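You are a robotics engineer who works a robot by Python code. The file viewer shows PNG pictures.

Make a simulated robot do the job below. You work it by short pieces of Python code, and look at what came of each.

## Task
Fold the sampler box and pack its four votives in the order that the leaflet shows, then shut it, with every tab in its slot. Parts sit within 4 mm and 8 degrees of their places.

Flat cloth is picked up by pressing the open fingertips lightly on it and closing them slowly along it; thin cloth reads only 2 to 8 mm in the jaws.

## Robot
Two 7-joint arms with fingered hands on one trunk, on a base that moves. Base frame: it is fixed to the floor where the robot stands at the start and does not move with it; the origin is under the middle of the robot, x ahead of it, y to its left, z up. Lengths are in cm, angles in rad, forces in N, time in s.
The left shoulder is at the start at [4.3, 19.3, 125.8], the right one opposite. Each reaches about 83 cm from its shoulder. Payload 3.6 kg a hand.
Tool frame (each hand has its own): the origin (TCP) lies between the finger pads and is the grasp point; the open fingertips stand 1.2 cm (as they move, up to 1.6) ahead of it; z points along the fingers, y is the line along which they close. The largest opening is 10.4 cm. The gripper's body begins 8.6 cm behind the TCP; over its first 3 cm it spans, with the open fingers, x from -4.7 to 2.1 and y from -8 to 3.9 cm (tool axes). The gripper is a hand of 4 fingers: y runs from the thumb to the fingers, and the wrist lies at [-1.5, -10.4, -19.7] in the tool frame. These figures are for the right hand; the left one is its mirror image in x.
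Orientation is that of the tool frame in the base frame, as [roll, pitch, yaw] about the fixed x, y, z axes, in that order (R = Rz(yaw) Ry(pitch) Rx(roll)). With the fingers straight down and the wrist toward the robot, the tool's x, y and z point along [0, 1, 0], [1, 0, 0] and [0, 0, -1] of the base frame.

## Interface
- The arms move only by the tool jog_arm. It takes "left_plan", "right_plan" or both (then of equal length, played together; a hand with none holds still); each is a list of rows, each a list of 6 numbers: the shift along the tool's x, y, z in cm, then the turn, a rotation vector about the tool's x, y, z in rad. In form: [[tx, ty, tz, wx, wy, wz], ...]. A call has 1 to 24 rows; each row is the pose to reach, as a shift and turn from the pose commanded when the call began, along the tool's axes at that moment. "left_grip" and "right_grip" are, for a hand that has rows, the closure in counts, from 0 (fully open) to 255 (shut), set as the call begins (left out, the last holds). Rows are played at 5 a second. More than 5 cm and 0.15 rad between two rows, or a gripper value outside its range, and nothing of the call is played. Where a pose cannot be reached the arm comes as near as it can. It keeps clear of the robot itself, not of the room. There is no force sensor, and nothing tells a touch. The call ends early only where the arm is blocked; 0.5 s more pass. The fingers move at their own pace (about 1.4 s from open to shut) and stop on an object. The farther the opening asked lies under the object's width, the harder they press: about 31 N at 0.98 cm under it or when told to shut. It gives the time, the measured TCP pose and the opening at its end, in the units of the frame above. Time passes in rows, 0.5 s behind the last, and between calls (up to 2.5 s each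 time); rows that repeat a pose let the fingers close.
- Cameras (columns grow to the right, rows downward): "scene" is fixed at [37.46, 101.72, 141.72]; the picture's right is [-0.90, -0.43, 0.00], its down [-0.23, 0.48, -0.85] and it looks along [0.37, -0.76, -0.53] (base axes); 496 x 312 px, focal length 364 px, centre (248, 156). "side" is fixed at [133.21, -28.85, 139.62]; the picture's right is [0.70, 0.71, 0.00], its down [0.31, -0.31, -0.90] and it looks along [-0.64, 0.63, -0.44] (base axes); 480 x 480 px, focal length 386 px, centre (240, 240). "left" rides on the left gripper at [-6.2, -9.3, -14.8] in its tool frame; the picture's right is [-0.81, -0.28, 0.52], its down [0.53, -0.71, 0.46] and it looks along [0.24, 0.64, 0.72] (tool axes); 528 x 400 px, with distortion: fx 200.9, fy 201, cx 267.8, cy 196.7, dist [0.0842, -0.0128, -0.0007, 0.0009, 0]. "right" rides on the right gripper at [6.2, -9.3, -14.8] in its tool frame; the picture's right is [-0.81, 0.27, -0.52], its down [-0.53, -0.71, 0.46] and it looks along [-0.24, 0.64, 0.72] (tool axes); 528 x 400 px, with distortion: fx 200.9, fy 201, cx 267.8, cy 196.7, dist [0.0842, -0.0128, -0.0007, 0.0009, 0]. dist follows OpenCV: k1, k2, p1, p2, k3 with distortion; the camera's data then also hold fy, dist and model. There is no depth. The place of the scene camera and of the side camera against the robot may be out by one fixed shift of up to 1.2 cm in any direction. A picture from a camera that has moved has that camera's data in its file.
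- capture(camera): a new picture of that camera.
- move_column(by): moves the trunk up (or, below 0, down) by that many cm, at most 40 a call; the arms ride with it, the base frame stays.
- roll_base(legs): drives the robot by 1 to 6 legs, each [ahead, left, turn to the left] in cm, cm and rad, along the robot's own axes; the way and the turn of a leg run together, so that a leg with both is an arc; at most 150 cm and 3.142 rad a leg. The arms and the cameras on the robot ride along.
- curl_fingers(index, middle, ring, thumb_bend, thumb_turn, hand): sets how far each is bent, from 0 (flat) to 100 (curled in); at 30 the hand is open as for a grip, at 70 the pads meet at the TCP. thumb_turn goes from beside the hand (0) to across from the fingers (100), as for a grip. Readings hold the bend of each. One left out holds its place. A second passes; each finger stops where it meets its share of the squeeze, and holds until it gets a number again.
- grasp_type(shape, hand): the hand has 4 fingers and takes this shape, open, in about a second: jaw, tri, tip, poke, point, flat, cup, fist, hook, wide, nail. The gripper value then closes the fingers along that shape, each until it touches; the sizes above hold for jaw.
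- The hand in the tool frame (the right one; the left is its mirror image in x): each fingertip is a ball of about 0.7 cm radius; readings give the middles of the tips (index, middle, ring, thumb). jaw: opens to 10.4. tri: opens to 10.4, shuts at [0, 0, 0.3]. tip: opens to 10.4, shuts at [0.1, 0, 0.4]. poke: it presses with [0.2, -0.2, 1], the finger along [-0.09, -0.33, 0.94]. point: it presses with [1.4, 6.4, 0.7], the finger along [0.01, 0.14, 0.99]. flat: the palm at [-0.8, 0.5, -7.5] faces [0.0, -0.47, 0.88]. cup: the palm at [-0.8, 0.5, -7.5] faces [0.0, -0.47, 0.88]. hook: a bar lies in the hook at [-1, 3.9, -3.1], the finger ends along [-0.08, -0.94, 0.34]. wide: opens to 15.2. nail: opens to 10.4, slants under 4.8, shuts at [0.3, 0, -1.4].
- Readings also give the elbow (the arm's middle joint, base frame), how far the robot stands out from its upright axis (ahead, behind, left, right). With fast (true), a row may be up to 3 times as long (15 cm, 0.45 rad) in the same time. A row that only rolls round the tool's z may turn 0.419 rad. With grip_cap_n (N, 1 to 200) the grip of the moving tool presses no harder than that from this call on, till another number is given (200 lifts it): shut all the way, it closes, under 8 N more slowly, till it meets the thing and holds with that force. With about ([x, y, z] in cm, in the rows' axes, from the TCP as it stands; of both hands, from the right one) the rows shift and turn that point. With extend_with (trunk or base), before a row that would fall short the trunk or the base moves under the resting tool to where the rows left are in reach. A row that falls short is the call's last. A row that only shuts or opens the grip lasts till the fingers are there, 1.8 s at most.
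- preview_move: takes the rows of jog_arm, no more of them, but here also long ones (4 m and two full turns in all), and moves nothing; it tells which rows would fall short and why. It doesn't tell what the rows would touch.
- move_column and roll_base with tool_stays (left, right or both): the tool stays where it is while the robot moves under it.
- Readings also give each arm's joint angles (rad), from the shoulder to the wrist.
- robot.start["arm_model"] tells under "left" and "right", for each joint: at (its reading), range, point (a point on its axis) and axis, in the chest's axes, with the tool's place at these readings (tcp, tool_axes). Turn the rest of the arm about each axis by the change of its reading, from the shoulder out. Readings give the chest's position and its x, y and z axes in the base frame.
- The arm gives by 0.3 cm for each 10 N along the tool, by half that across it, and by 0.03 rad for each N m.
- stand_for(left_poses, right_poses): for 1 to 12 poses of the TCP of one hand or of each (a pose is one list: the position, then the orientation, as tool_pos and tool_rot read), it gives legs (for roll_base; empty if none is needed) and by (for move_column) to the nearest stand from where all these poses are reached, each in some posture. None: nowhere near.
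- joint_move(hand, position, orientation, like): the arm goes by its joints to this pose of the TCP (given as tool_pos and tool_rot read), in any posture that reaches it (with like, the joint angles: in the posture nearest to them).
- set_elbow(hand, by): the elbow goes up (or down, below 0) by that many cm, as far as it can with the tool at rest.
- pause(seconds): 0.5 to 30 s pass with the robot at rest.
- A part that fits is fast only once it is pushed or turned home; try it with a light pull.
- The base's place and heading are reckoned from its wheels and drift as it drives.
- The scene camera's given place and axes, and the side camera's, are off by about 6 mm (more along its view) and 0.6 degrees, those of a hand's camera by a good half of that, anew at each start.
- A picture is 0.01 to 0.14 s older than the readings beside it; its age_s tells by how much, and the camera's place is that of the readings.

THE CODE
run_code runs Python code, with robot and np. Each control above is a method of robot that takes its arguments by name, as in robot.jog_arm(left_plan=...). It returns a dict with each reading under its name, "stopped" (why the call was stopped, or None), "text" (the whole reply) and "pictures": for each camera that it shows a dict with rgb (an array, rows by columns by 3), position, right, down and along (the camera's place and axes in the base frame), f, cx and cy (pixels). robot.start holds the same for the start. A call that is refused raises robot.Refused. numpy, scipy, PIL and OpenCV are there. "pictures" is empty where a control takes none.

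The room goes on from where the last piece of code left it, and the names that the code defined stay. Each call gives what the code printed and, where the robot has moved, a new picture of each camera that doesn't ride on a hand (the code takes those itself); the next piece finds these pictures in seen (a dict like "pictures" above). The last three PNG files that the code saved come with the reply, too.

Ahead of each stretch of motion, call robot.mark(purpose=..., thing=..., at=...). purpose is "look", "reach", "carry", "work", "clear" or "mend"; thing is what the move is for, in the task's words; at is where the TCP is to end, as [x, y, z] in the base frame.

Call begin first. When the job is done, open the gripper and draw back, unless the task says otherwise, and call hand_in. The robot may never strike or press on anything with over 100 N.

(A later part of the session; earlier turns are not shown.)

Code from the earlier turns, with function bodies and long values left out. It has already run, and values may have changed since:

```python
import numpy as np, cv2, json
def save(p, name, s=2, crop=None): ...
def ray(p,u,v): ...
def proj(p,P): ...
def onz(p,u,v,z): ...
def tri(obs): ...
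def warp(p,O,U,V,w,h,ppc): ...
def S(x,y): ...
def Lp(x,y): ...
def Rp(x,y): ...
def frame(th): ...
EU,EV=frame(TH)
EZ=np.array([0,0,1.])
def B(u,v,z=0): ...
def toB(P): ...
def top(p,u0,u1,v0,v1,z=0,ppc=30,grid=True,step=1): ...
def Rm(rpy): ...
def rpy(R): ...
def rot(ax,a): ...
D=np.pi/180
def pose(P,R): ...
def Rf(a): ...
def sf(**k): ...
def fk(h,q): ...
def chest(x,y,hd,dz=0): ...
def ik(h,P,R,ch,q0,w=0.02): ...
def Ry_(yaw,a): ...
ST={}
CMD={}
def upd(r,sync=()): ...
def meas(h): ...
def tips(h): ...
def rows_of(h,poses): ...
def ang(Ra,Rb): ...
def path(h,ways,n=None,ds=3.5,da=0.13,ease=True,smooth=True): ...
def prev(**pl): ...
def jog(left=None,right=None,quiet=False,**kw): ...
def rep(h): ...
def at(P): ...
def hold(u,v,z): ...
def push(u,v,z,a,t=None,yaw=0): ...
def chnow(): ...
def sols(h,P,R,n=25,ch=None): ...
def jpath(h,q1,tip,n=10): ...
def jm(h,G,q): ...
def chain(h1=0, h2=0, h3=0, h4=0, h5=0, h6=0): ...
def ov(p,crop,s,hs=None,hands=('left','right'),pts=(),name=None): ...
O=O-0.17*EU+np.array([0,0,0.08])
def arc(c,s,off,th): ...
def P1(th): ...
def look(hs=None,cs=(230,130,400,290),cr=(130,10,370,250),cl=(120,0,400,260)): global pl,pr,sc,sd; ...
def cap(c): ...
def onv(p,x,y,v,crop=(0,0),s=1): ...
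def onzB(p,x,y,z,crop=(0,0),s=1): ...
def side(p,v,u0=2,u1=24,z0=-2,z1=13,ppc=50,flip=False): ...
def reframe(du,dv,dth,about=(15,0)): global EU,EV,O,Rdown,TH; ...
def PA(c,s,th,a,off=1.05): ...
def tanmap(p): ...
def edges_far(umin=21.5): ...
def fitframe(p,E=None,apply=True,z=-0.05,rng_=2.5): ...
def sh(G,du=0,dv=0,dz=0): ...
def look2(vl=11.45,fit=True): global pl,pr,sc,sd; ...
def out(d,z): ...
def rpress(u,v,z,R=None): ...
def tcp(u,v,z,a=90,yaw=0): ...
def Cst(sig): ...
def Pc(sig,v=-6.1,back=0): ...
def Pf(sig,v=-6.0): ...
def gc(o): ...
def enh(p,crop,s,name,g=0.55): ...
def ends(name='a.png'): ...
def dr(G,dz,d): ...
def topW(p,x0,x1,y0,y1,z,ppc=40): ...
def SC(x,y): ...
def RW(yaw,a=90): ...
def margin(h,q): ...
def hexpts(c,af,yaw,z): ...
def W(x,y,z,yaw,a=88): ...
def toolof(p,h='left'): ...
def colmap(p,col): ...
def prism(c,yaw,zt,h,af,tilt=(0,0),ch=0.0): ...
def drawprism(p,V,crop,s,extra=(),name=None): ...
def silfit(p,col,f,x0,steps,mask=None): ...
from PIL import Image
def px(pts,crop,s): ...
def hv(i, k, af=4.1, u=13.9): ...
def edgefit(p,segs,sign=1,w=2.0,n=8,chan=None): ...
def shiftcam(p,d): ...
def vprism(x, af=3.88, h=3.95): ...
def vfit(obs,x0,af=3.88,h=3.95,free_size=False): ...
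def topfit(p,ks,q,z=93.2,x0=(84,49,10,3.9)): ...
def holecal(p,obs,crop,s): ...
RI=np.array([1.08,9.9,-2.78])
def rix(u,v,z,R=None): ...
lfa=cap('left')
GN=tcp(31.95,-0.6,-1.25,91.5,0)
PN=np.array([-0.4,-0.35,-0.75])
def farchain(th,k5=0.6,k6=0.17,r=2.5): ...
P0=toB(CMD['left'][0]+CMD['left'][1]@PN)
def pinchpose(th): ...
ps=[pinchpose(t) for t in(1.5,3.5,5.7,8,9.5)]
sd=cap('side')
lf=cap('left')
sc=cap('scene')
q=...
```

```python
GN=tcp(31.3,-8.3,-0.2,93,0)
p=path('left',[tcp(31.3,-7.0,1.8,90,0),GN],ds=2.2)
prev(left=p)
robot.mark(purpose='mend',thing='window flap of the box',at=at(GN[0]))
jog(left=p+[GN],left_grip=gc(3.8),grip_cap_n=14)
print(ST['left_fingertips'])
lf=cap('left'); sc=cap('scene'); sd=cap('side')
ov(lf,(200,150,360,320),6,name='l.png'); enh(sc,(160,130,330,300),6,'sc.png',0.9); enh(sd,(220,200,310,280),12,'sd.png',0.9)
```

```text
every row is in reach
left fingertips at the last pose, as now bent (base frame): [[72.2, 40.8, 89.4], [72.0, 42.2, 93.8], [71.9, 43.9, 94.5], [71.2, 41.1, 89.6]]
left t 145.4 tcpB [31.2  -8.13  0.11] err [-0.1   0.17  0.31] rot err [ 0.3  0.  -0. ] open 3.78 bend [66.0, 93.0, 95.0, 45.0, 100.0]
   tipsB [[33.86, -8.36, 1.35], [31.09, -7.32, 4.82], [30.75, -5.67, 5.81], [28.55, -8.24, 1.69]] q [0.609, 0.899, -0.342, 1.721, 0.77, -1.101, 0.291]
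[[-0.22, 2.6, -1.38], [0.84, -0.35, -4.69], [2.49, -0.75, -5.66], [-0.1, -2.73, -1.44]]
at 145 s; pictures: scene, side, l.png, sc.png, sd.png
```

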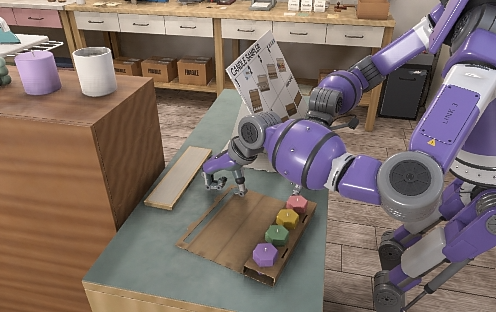

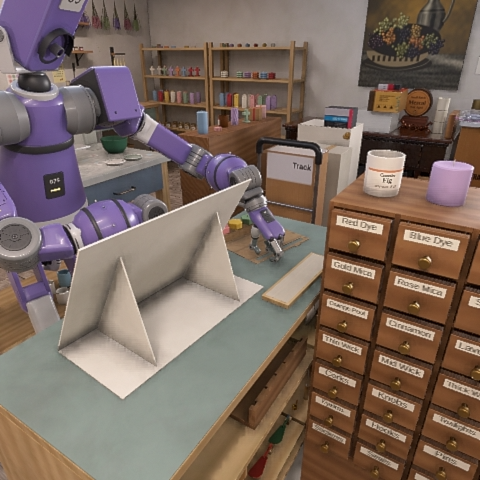

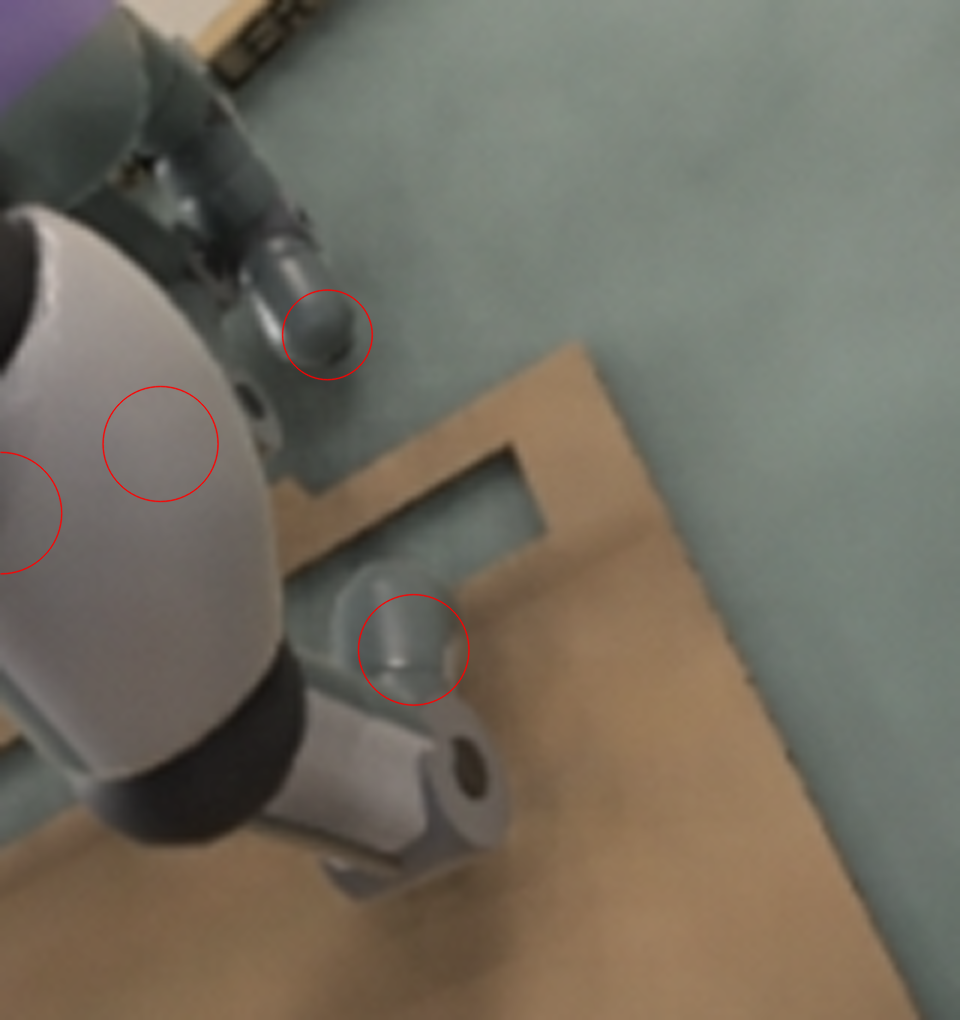

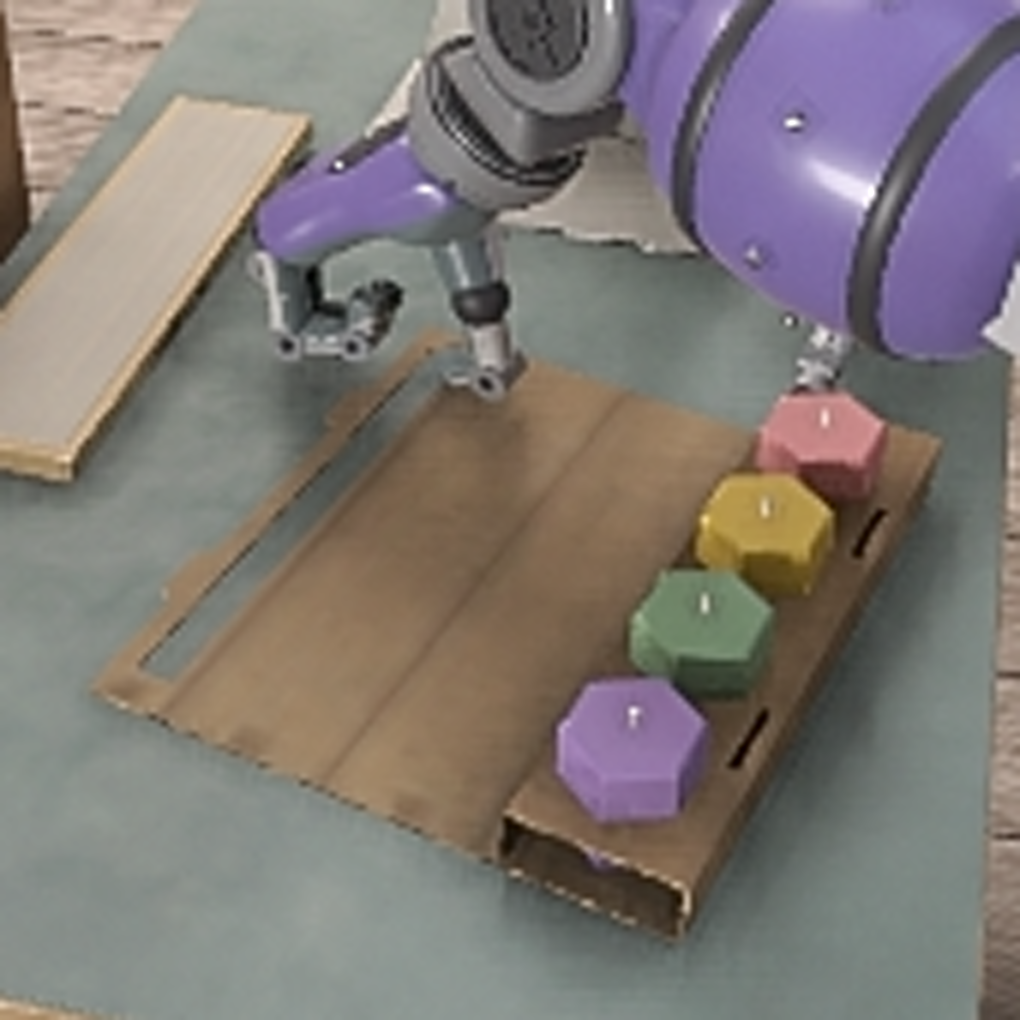

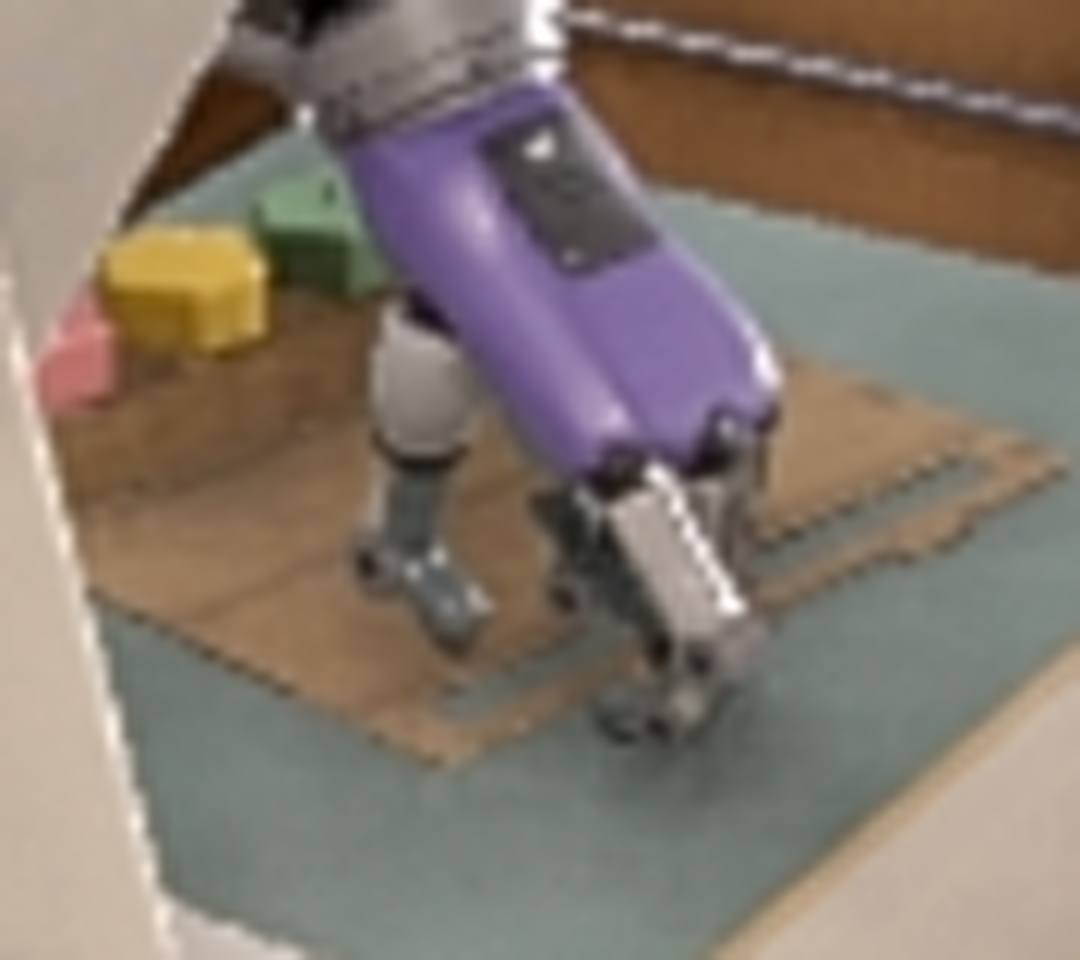

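```python
IX=np.array([-0.22,2.6,-1.38])
def ixp(u,z,a,v=-8.6):
    R=Ry_(0,a); return (B(u,v,z)-R@IX,R)
ps=[ixp(33.7,0.6,94.5),ixp(33.4,0.22,94.5),ixp(33.0,0.15,94.5),ixp(32.6,0.15,94.5),ixp(32.25,0.15,94.5),ixp(32.0,0.15,94.5)]
robot.mark(purpose='reach',thing='window flap of the box',at=at(ps[-1][0]))
jog(left=ps); rep('right')
print(ST['left_fingertips'])
lf=cap('left'); sc=cap('scene'); sd=cap('side')
fitframe(sc,apply=False)
enh(lf,(220,170,320,290),9,'l.png',0.9); enh(sc,(160,130,330,300),6,'sc.png',0.9); enh(sd,(220,200,310,280),12,'sd.png',0.9)
```

```text
left t 147.0 tcpB [29.43 -8.21 -0.32] err [0.13 0.17 0.7 ] rot err [-0.1 -0.6 -0. ] open 3.88 bend [64.0, 93.0, 95.0, 45.0, 100.0]
   tipsB [[32.25, -8.26, 0.94], [29.4, -7.36, 4.38], [29.07, -5.71, 5.38], [26.8, -8.3, 1.3]] q [0.543, 0.932, -0.319, 1.772, 0.78, -1.093, 0.318]
right t 147.0 tcpB [ 15.56 -20.62  -1.31] err [ 0.01 -0.04  0.24] rot err [ 0.8 -0.1 -0.1] open 4.02 bend [0.0, 100.0, 100.0, 34.0, 26.0]
   tipsB [[15.12, -10.84, 3.19], [16.45, -22.15, 4.38], [17.94, -22.34, 4.7], [11.88, -15.32, 4.06]] q [1.107, 0.066, -1.388, 1.609, 0.792, -0.918, -0.01]
[[-0.05, 2.73, -1.45], [0.84, -0.35, -4.69], [2.49, -0.75, -5.66], [-0.1, -2.73, -1.44]]
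fit [-0.11  0.02 -0.01] -0.177
at 147 s; pictures: scene, side, l.png, sc.png, sd.png
```

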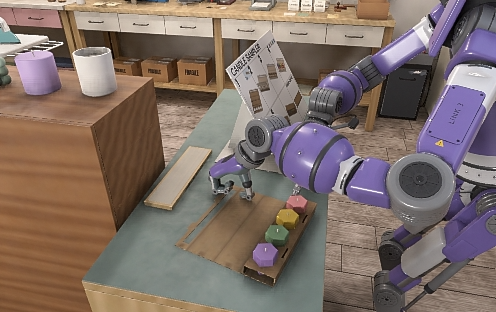

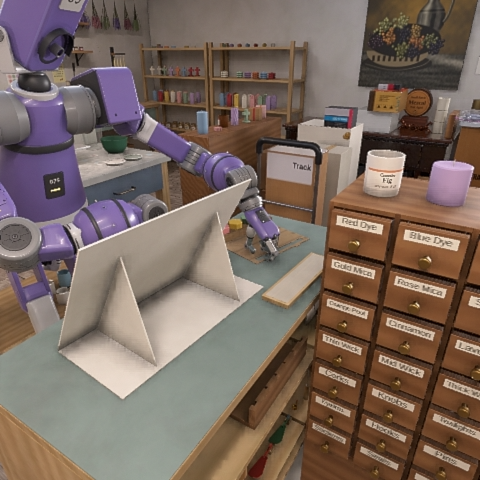

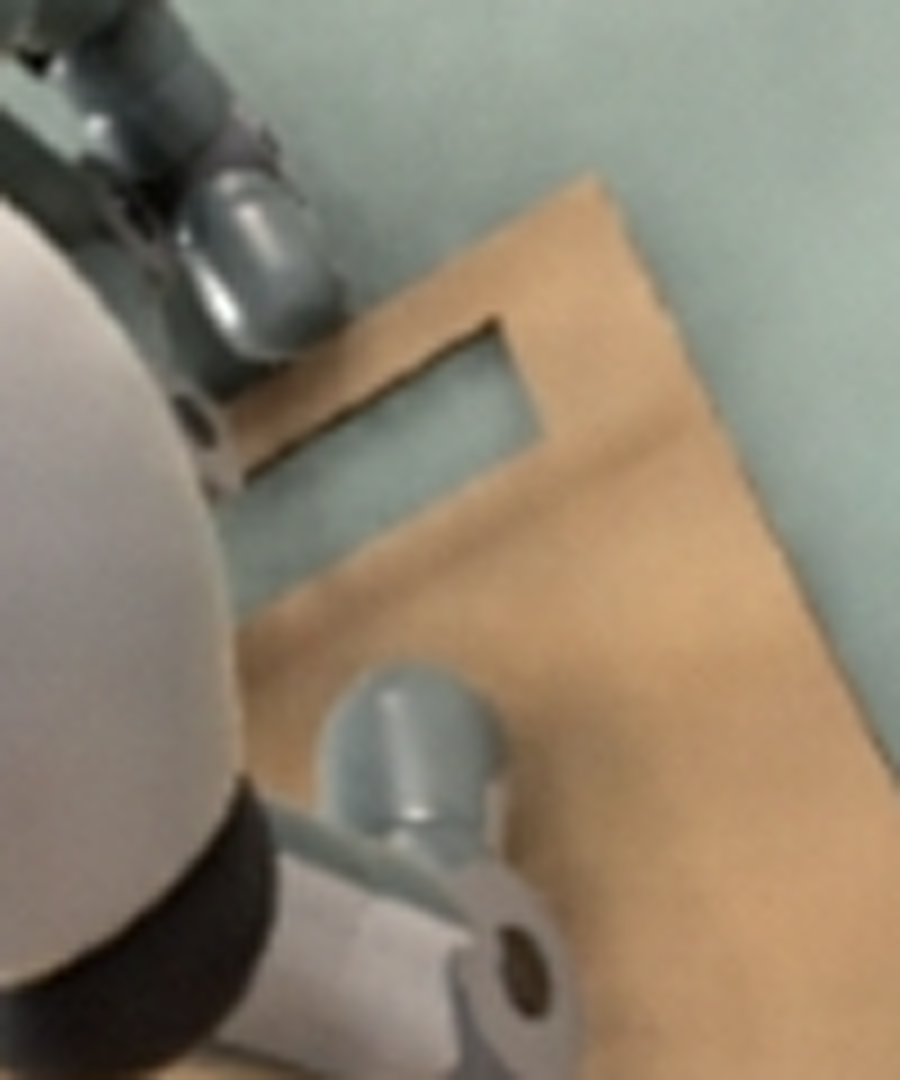

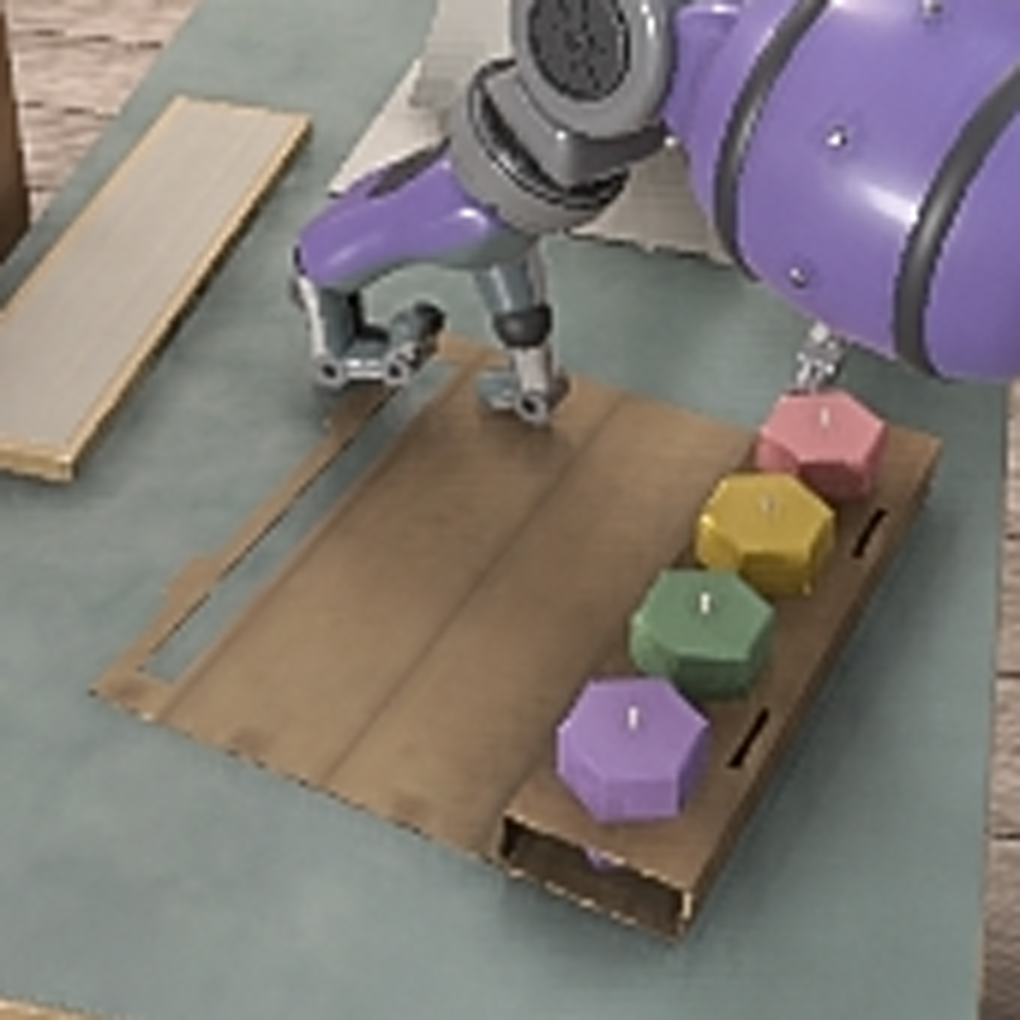

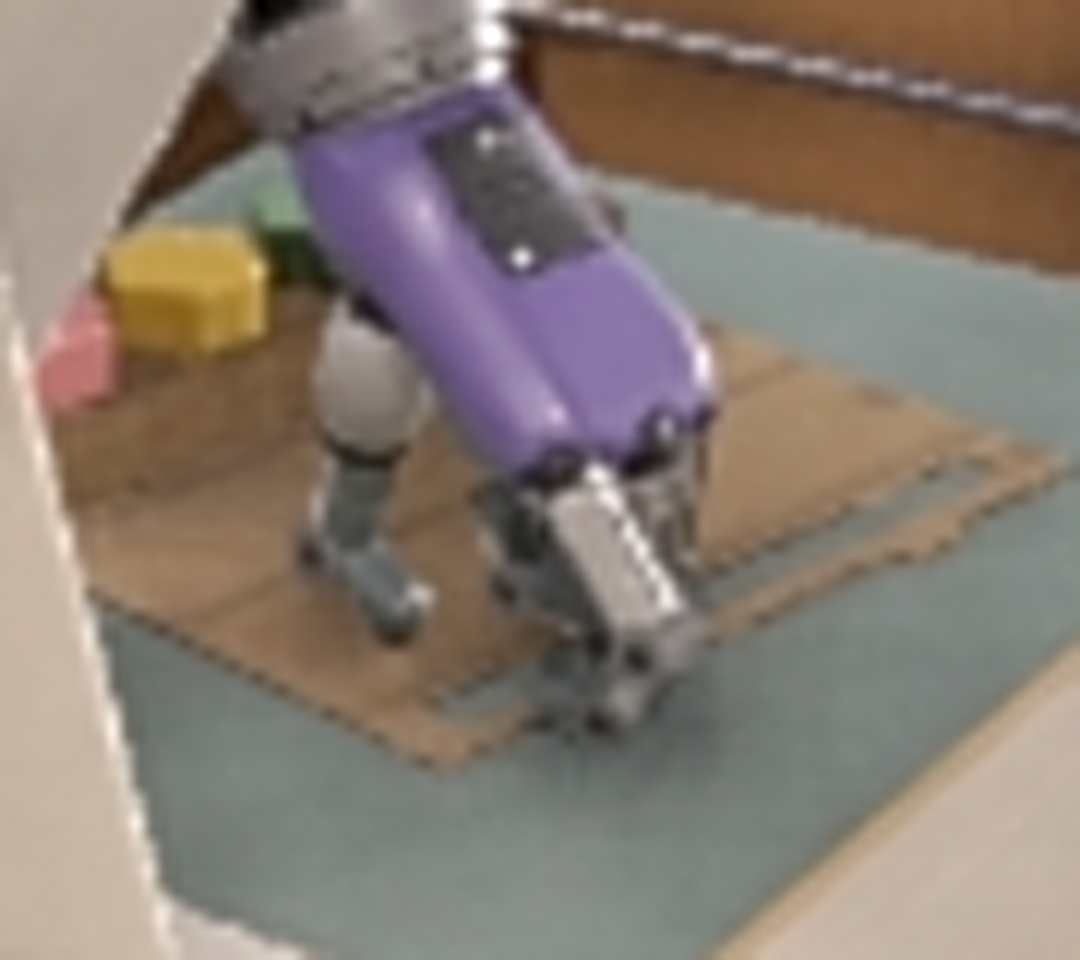

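```python
ps=[ixp(31.8,0.4,93.5),ixp(31.65,0.65,92.5),ixp(31.55,1.1,91),ixp(31.45,1.6,89.5),ixp(31.35,2.2,88)]
robot.mark(purpose='work',thing='back wall of the box',at=at(ps[-1][0]))
jog(left=ps); rep('right')
print(ST['left_fingertips'])
lf=cap('left'); sc=cap('scene'); sd=cap('side')
fitframe(sc,apply=False)
enh(lf,(220,170,320,290),9,'l.png',0.9); enh(sc,(160,130,330,300),6,'sc.png',0.9); enh(sd,(220,200,310,280),12,'sd.png',0.9)
```

```text
left t 148.5 tcpB [28.93 -8.21  0.94] err [0.13 0.17 0.21] rot err [-0.1 -0.  -0.2] open 4.05 bend [64.0, 93.0, 95.0, 44.0, 100.0]
   tipsB [[31.6, -8.26, 2.49], [28.41, -7.36, 5.61], [27.98, -5.7, 6.56], [26.15, -8.3, 2.28]] q [0.421, 0.981, -0.241, 1.871, 0.744, -0.991, 0.375]
right t 148.5 tcpB [ 15.43 -20.5   -1.28] err [-0.12  0.08  0.27] rot err [ 1.  -0.2  0.7] open 4.08 bend [0.0, 100.0, 100.0, 34.0, 26.0]
   tipsB [[14.82, -10.72, 3.22], [16.33, -22.04, 4.4], [17.82, -22.21, 4.73], [11.67, -15.27, 4.1]] q [1.108, 0.07, -1.389, 1.614, 0.799, -0.913, -0.023]
[[-0.05, 2.73, -1.45], [0.84, -0.35, -4.69], [2.49, -0.75, -5.66], [-0.1, -2.73, -1.44]]
fit [-0.66  0.29  0.02] -0.182
at 149 s; pictures: scene, side, l.png, sc.png, sd.png
```

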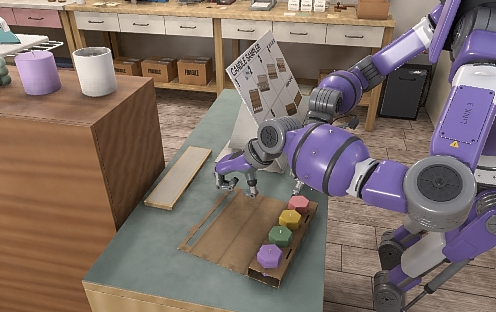

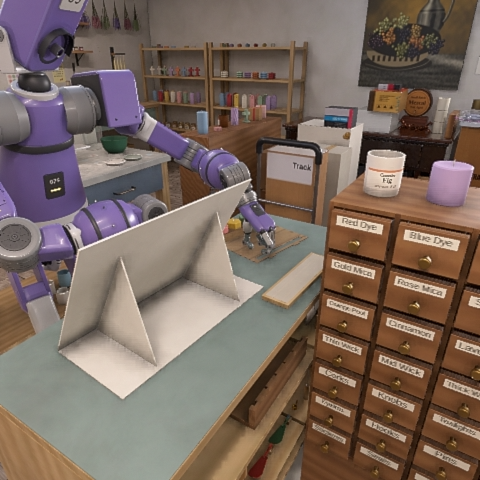

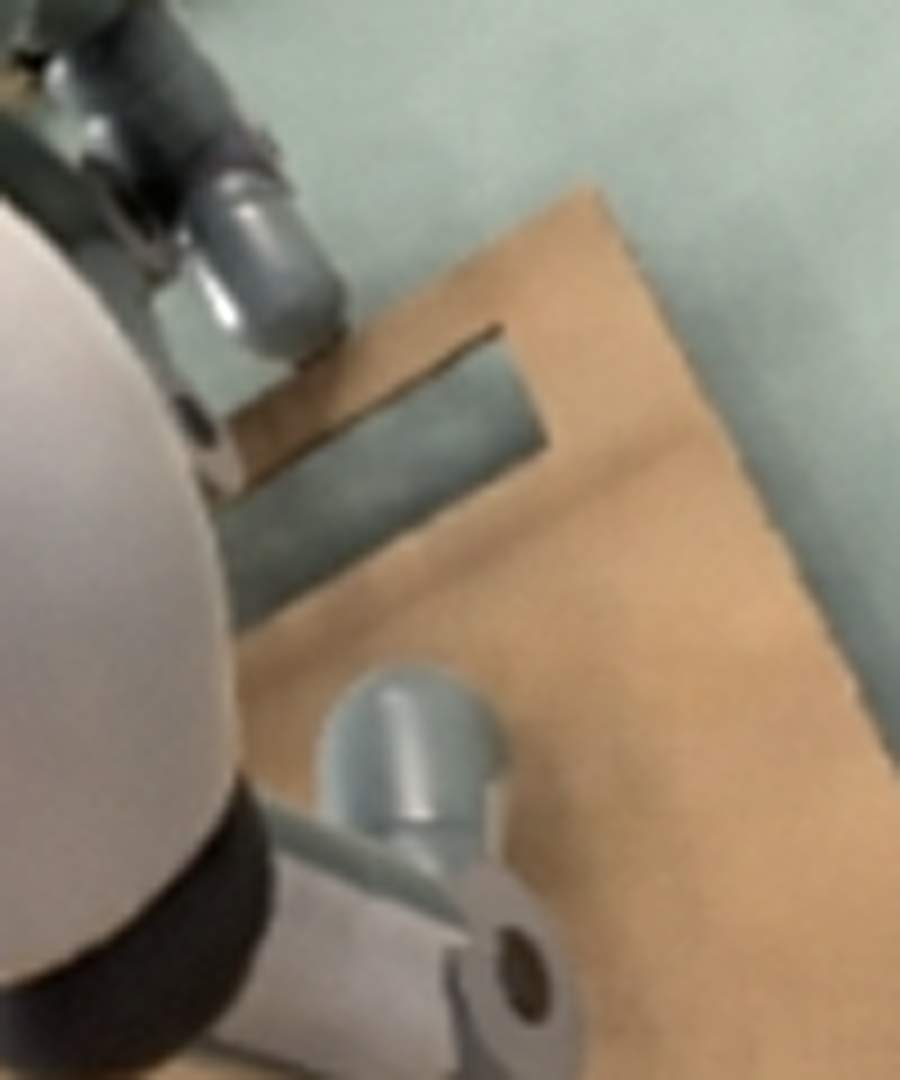

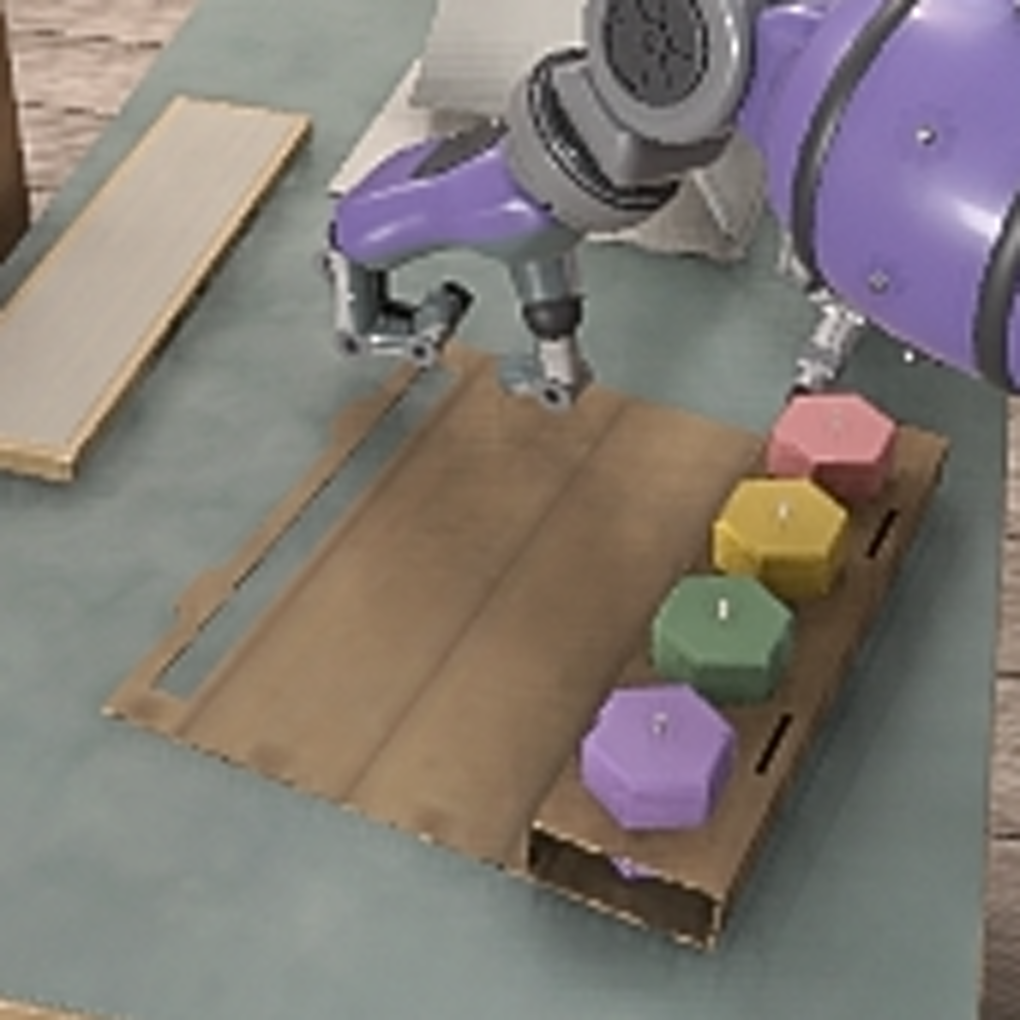

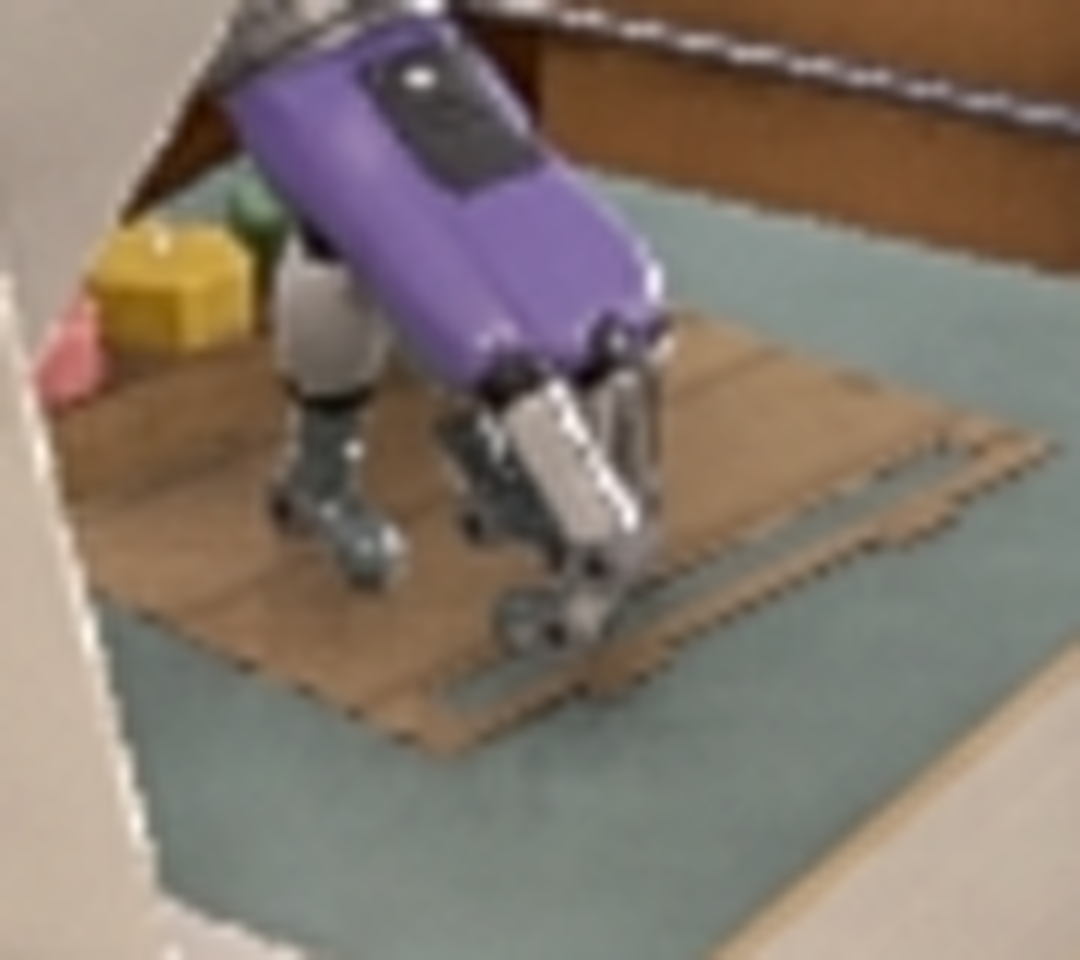

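```python
lf=cap('left'); sc=cap('scene'); sd=cap('side')
fitframe(sc)
ov(lf,(150,120,400,340),4,hs=(90,90,90,0,0,0),name='l.png'); ov(sc,(160,130,330,300),6,hs=(90,90,90,0,0,0),name='sc.png'); enh(sd,(220,200,310,280),12,'sd.png',0.9)
print(toB(toolof(lf)[0]))
```

```text
fit [-0.67  0.29  0.02] -0.183
O [40.23 50.03 87.98] TH -0.002703794172308871
[29.12 -8.64  0.87]
at 149 s; pictures: l.png, sc.png, sd.png
```

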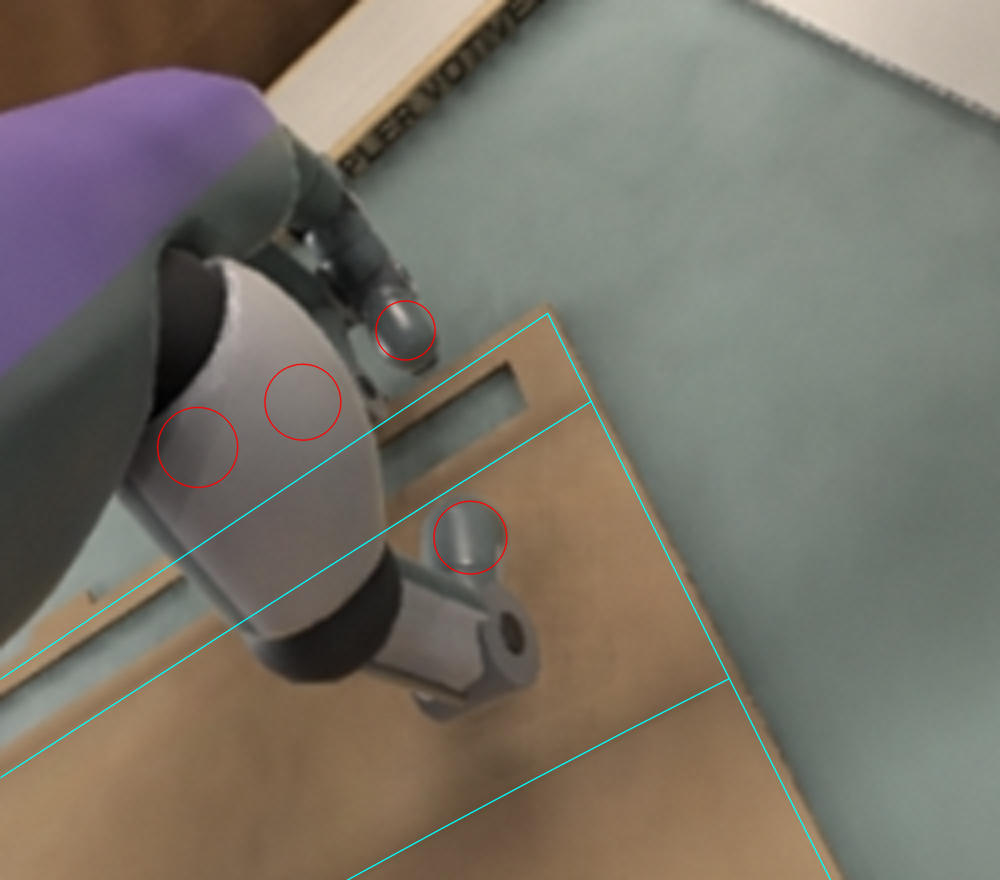

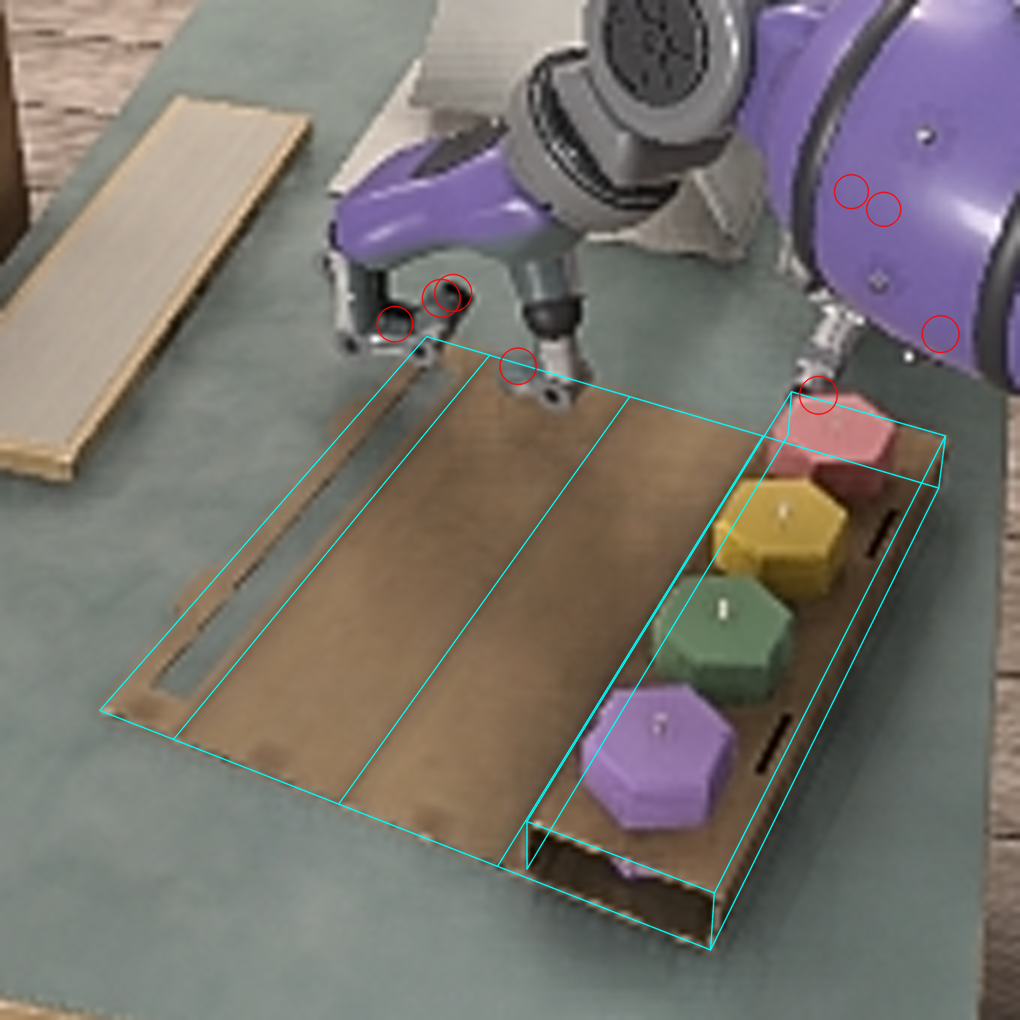

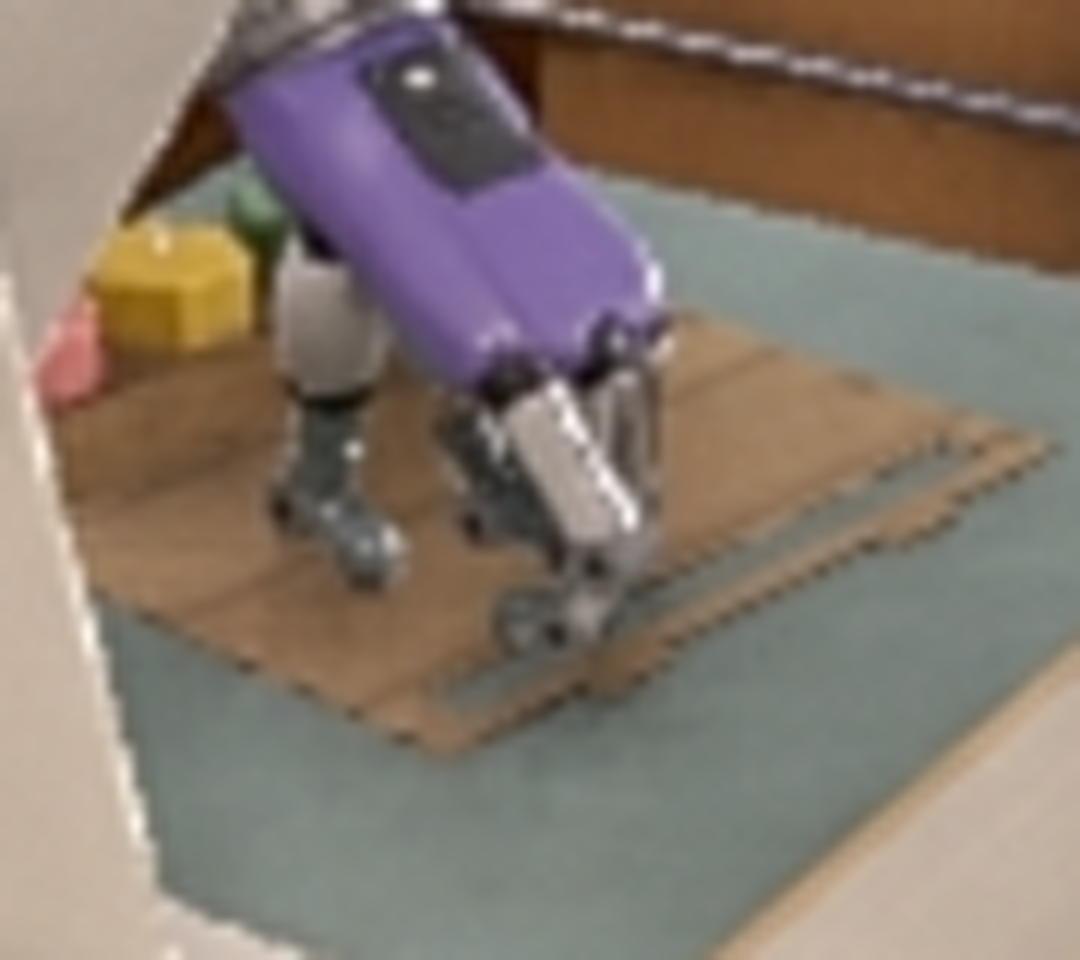

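```python
def Rr(rho,pitch=0):
    R0=np.stack([EV,EU,-EZ],1)
    return rot(-EV,pitch*D)@rot(EU,rho*D)@R0
print(np.round(Rr(45,10),2))
def rt_(u,v,z,rho=45,pitch=0): return (B(u,v,z),Rr(rho,pitch))
GRh=rt_(13.5,-13.8,5.2)
G=CMD['right']
pr=path('right',[sh(G,0,-1,3),GRh],da=0.14)
GLh=tcp(30.8,-2.2,2.8,90,0)
pl=path('left',[GLh],n=len(pr)//2)
pl=pl+[pl[-1]]*(len(pr)-len(pl))
print(len(pr)); prev(left=pl,right=pr)
prev(right=pr+[rt_(13.5,-10.5,1.8)])
print(ST['left_elbow'],toB(ST['left_elbow']),ST['right_elbow'])
for g in pr: print(np.round(toB(g[0]),1),'index',np.round(toB(g[0]+g[1]@RI),1),'cam',np.round(toB(g[0]+g[1]@np.array([6.2,-9.3,-14.8])),1),'thumb',np.round(toB(g[0]+g[1]@np.array([4.06,5.67,-4.71])),1))
# table front edge and tray corner in the box frame
for q in((323,300),(328,190),(329,100),(171,210),(83,281),(240,311)): print(q,toB(onz(sc,q[0],q[1],87.81)))
```

```text
[[-0.12  0.98  0.12]
 [ 0.71 -0.    0.71]
 [ 0.7   0.17 -0.7 ]]
14
every row is in reach
left fingertips at the last pose, as now bent (base frame): [[73.1, 47.7, 92.5], [70.6, 48.7, 95.6], [70.3, 50.4, 96.5], [68.2, 47.8, 92.4]]
right fingertips at the last pose, as now bent (base frame): [[64.0, 34.6, 96.3], [53.0, 31.4, 96.6], [52.9, 30.1, 95.8], [59.4, 35.7, 99.4]]
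every row is in reach
right fingertips at the last pose, as now bent (base frame): [[64.0, 37.9, 92.9], [53.0, 34.7, 93.2], [52.9, 33.4, 92.4], [59.4, 39.0, 96.0]]
[30.41, 50.43, 107.91] [-9.82  0.37 19.93] [51.26, -12.1, 104.06]
[ 15.8 -21.2  -0. ] index [ 15.6 -11.6   3.8] cam [  8.6 -31.3  13.7] thumb [ 12.2 -15.7   5.3]
[ 15.7 -21.2   1.5] index [ 16.2 -11.7   5.5] cam [  8.3 -31.3  15.2] thumb [ 12.6 -15.7   7. ]
[ 15.5 -20.7   1.9] index [ 17.3 -11.5   6.3] cam [  7.7 -30.5  15.6] thumb [ 13.4 -15.1   7.8]
[ 15.3 -20.    2.2] index [ 18.3 -11.3   6.9] cam [  7.2 -29.6  15.9] thumb [ 14.1 -14.5   8.5]
[ 15.1 -19.4   2.6] index [ 19.4 -11.3   7.4] cam [  6.7 -28.6  16.2] thumb [ 14.9 -14.1   9.1]
[ 14.9 -18.7   2.9] index [ 20.3 -11.4   7.8] cam [  6.2 -27.7  16.6] thumb [ 15.6 -13.8   9.6]
[ 14.7 -18.    3.2] index [ 21.1 -11.6   8.1] cam [  5.8 -26.6  16.9] thumb [ 16.3 -13.6  10.1]
[ 14.5 -17.4   3.5] index [ 21.9 -12.    8.4] cam [  5.4 -25.6  17.4] thumb [ 17.  -13.5  10.5]
[ 14.3 -16.7   3.8] index [ 22.5 -12.4   8.5] cam [  5.  -24.6  17.8] thumb [ 17.6 -13.4  10.8]
[ 14.2 -16.1   4.1] index [ 23.  -13.    8.5] cam [  4.8 -23.5  18.3] thumb [ 18.1 -13.5  11.1]
[ 14.  -15.4   4.4] index [ 23.3 -13.5   8.4] cam [  4.5 -22.5  18.8] thumb [ 18.6 -13.7  11.3]
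[ 13.8 -14.8   4.7] index [ 23.5 -14.1   8.3] cam [  4.4 -21.4  19.3] thumb [ 18.9 -13.9  11.4]
[ 13.6 -14.1   5. ] index [ 23.5 -14.7   8.1] cam [  4.2 -20.4  19.8] thumb [ 19.1 -14.1  11.4]
[ 13.5 -13.8   5.2] index [ 23.4 -15.    7.9] cam [  4.2 -19.9  20. ] thumb [ 19.2 -14.3  11.4]
(323, 300) [ 2.67 10.28 -0.17]
(328, 190) [ 10.16 -20.38  -0.17]
(329, 100) [ 24.44 -74.1   -0.17]
(171, 210) [40.09  2.31 -0.17]
(83, 281) [42.74 25.26 -0.17]
(240, 311) [14.5  18.35 -0.17]
at 149 s; pictures: scene, side
```

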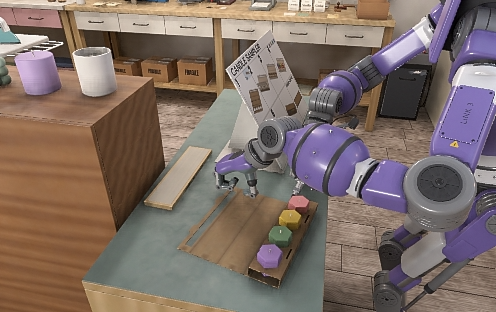

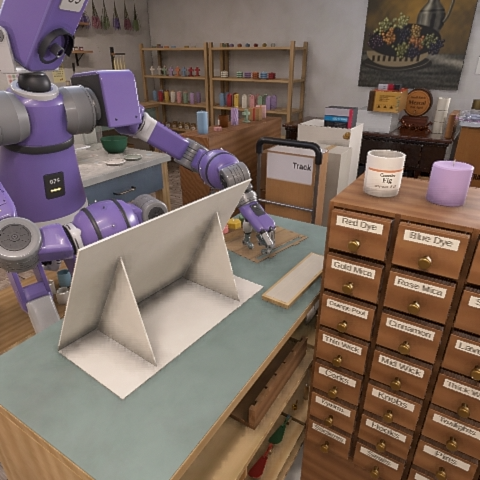

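```python
robot.mark(purpose='mend',thing='box tray',at=at(GRh[0]))
jog(left=pl,right=pr,quiet=True,grip_cap_n=30)
r=upd(robot.grasp_type(shape='tip',hand='right'))
r=upd(robot.grasp_type(shape='hook',hand='left'))
rep('left'); rep('right'); print(ST['left_fingertips'],ST['right_fingertips'])
lf=cap('left'); sc=cap('scene'); rt=cap('right'); sd=cap('side')
fitframe(sc,apply=False)
ov(lf,(100,80,420,360),3,hs=(90,90,90,0,0,0),name='l.png'); ov(rt,(100,80,420,360),3,hs=(90,90,90,0,0,0),name='r.png'); enh(sd,(220,190,320,280),10,'sd.png',0.9)
```

```text
left t 154.6 tcpB [30.62 -2.1   2.97] err [-0.18  0.1   0.17] rot err [0.1 0.3 0.1] open 4.0 bend [58.0, 50.0, 56.0, 35.0, 16.0]
   tipsB [[34.02, -2.99, 4.54], [34.49, -1.04, 3.77], [33.82, 0.64, 4.47], [35.65, -6.99, 7.29]] q [0.511, 1.054, -0.222, 1.702, 0.941, -0.997, 0.209]
right t 154.6 tcpB [ 13.44 -13.66   5.21] err [-0.06  0.14  0.01] rot err [-0.   0.2 -0.1] open 9.81 bend [30.0, 93.0, 95.0, 34.0, 97.0]
   tipsB [[19.29, -13.49, 5.17], [13.04, -17.61, 7.92], [12.74, -19.41, 7.43], [7.52, -13.62, 5.16]] q [0.611, -0.157, -1.257, 1.77, -0.319, -1.199, 1.665]
[[-0.89, 3.39, -1.59], [1.05, 3.87, -0.82], [2.74, 3.2, -1.51], [-4.89, 5.0, -4.35]] [[0.11, 5.85, 0.14], [-0.88, -0.4, -4.71], [-2.5, -0.7, -5.64], [-0.03, -5.92, 0.07]]
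fit [-0.   -0.03  0.  ] -0.198
at 155 s; pictures: scene, side, l.png, r.png, sd.png
```

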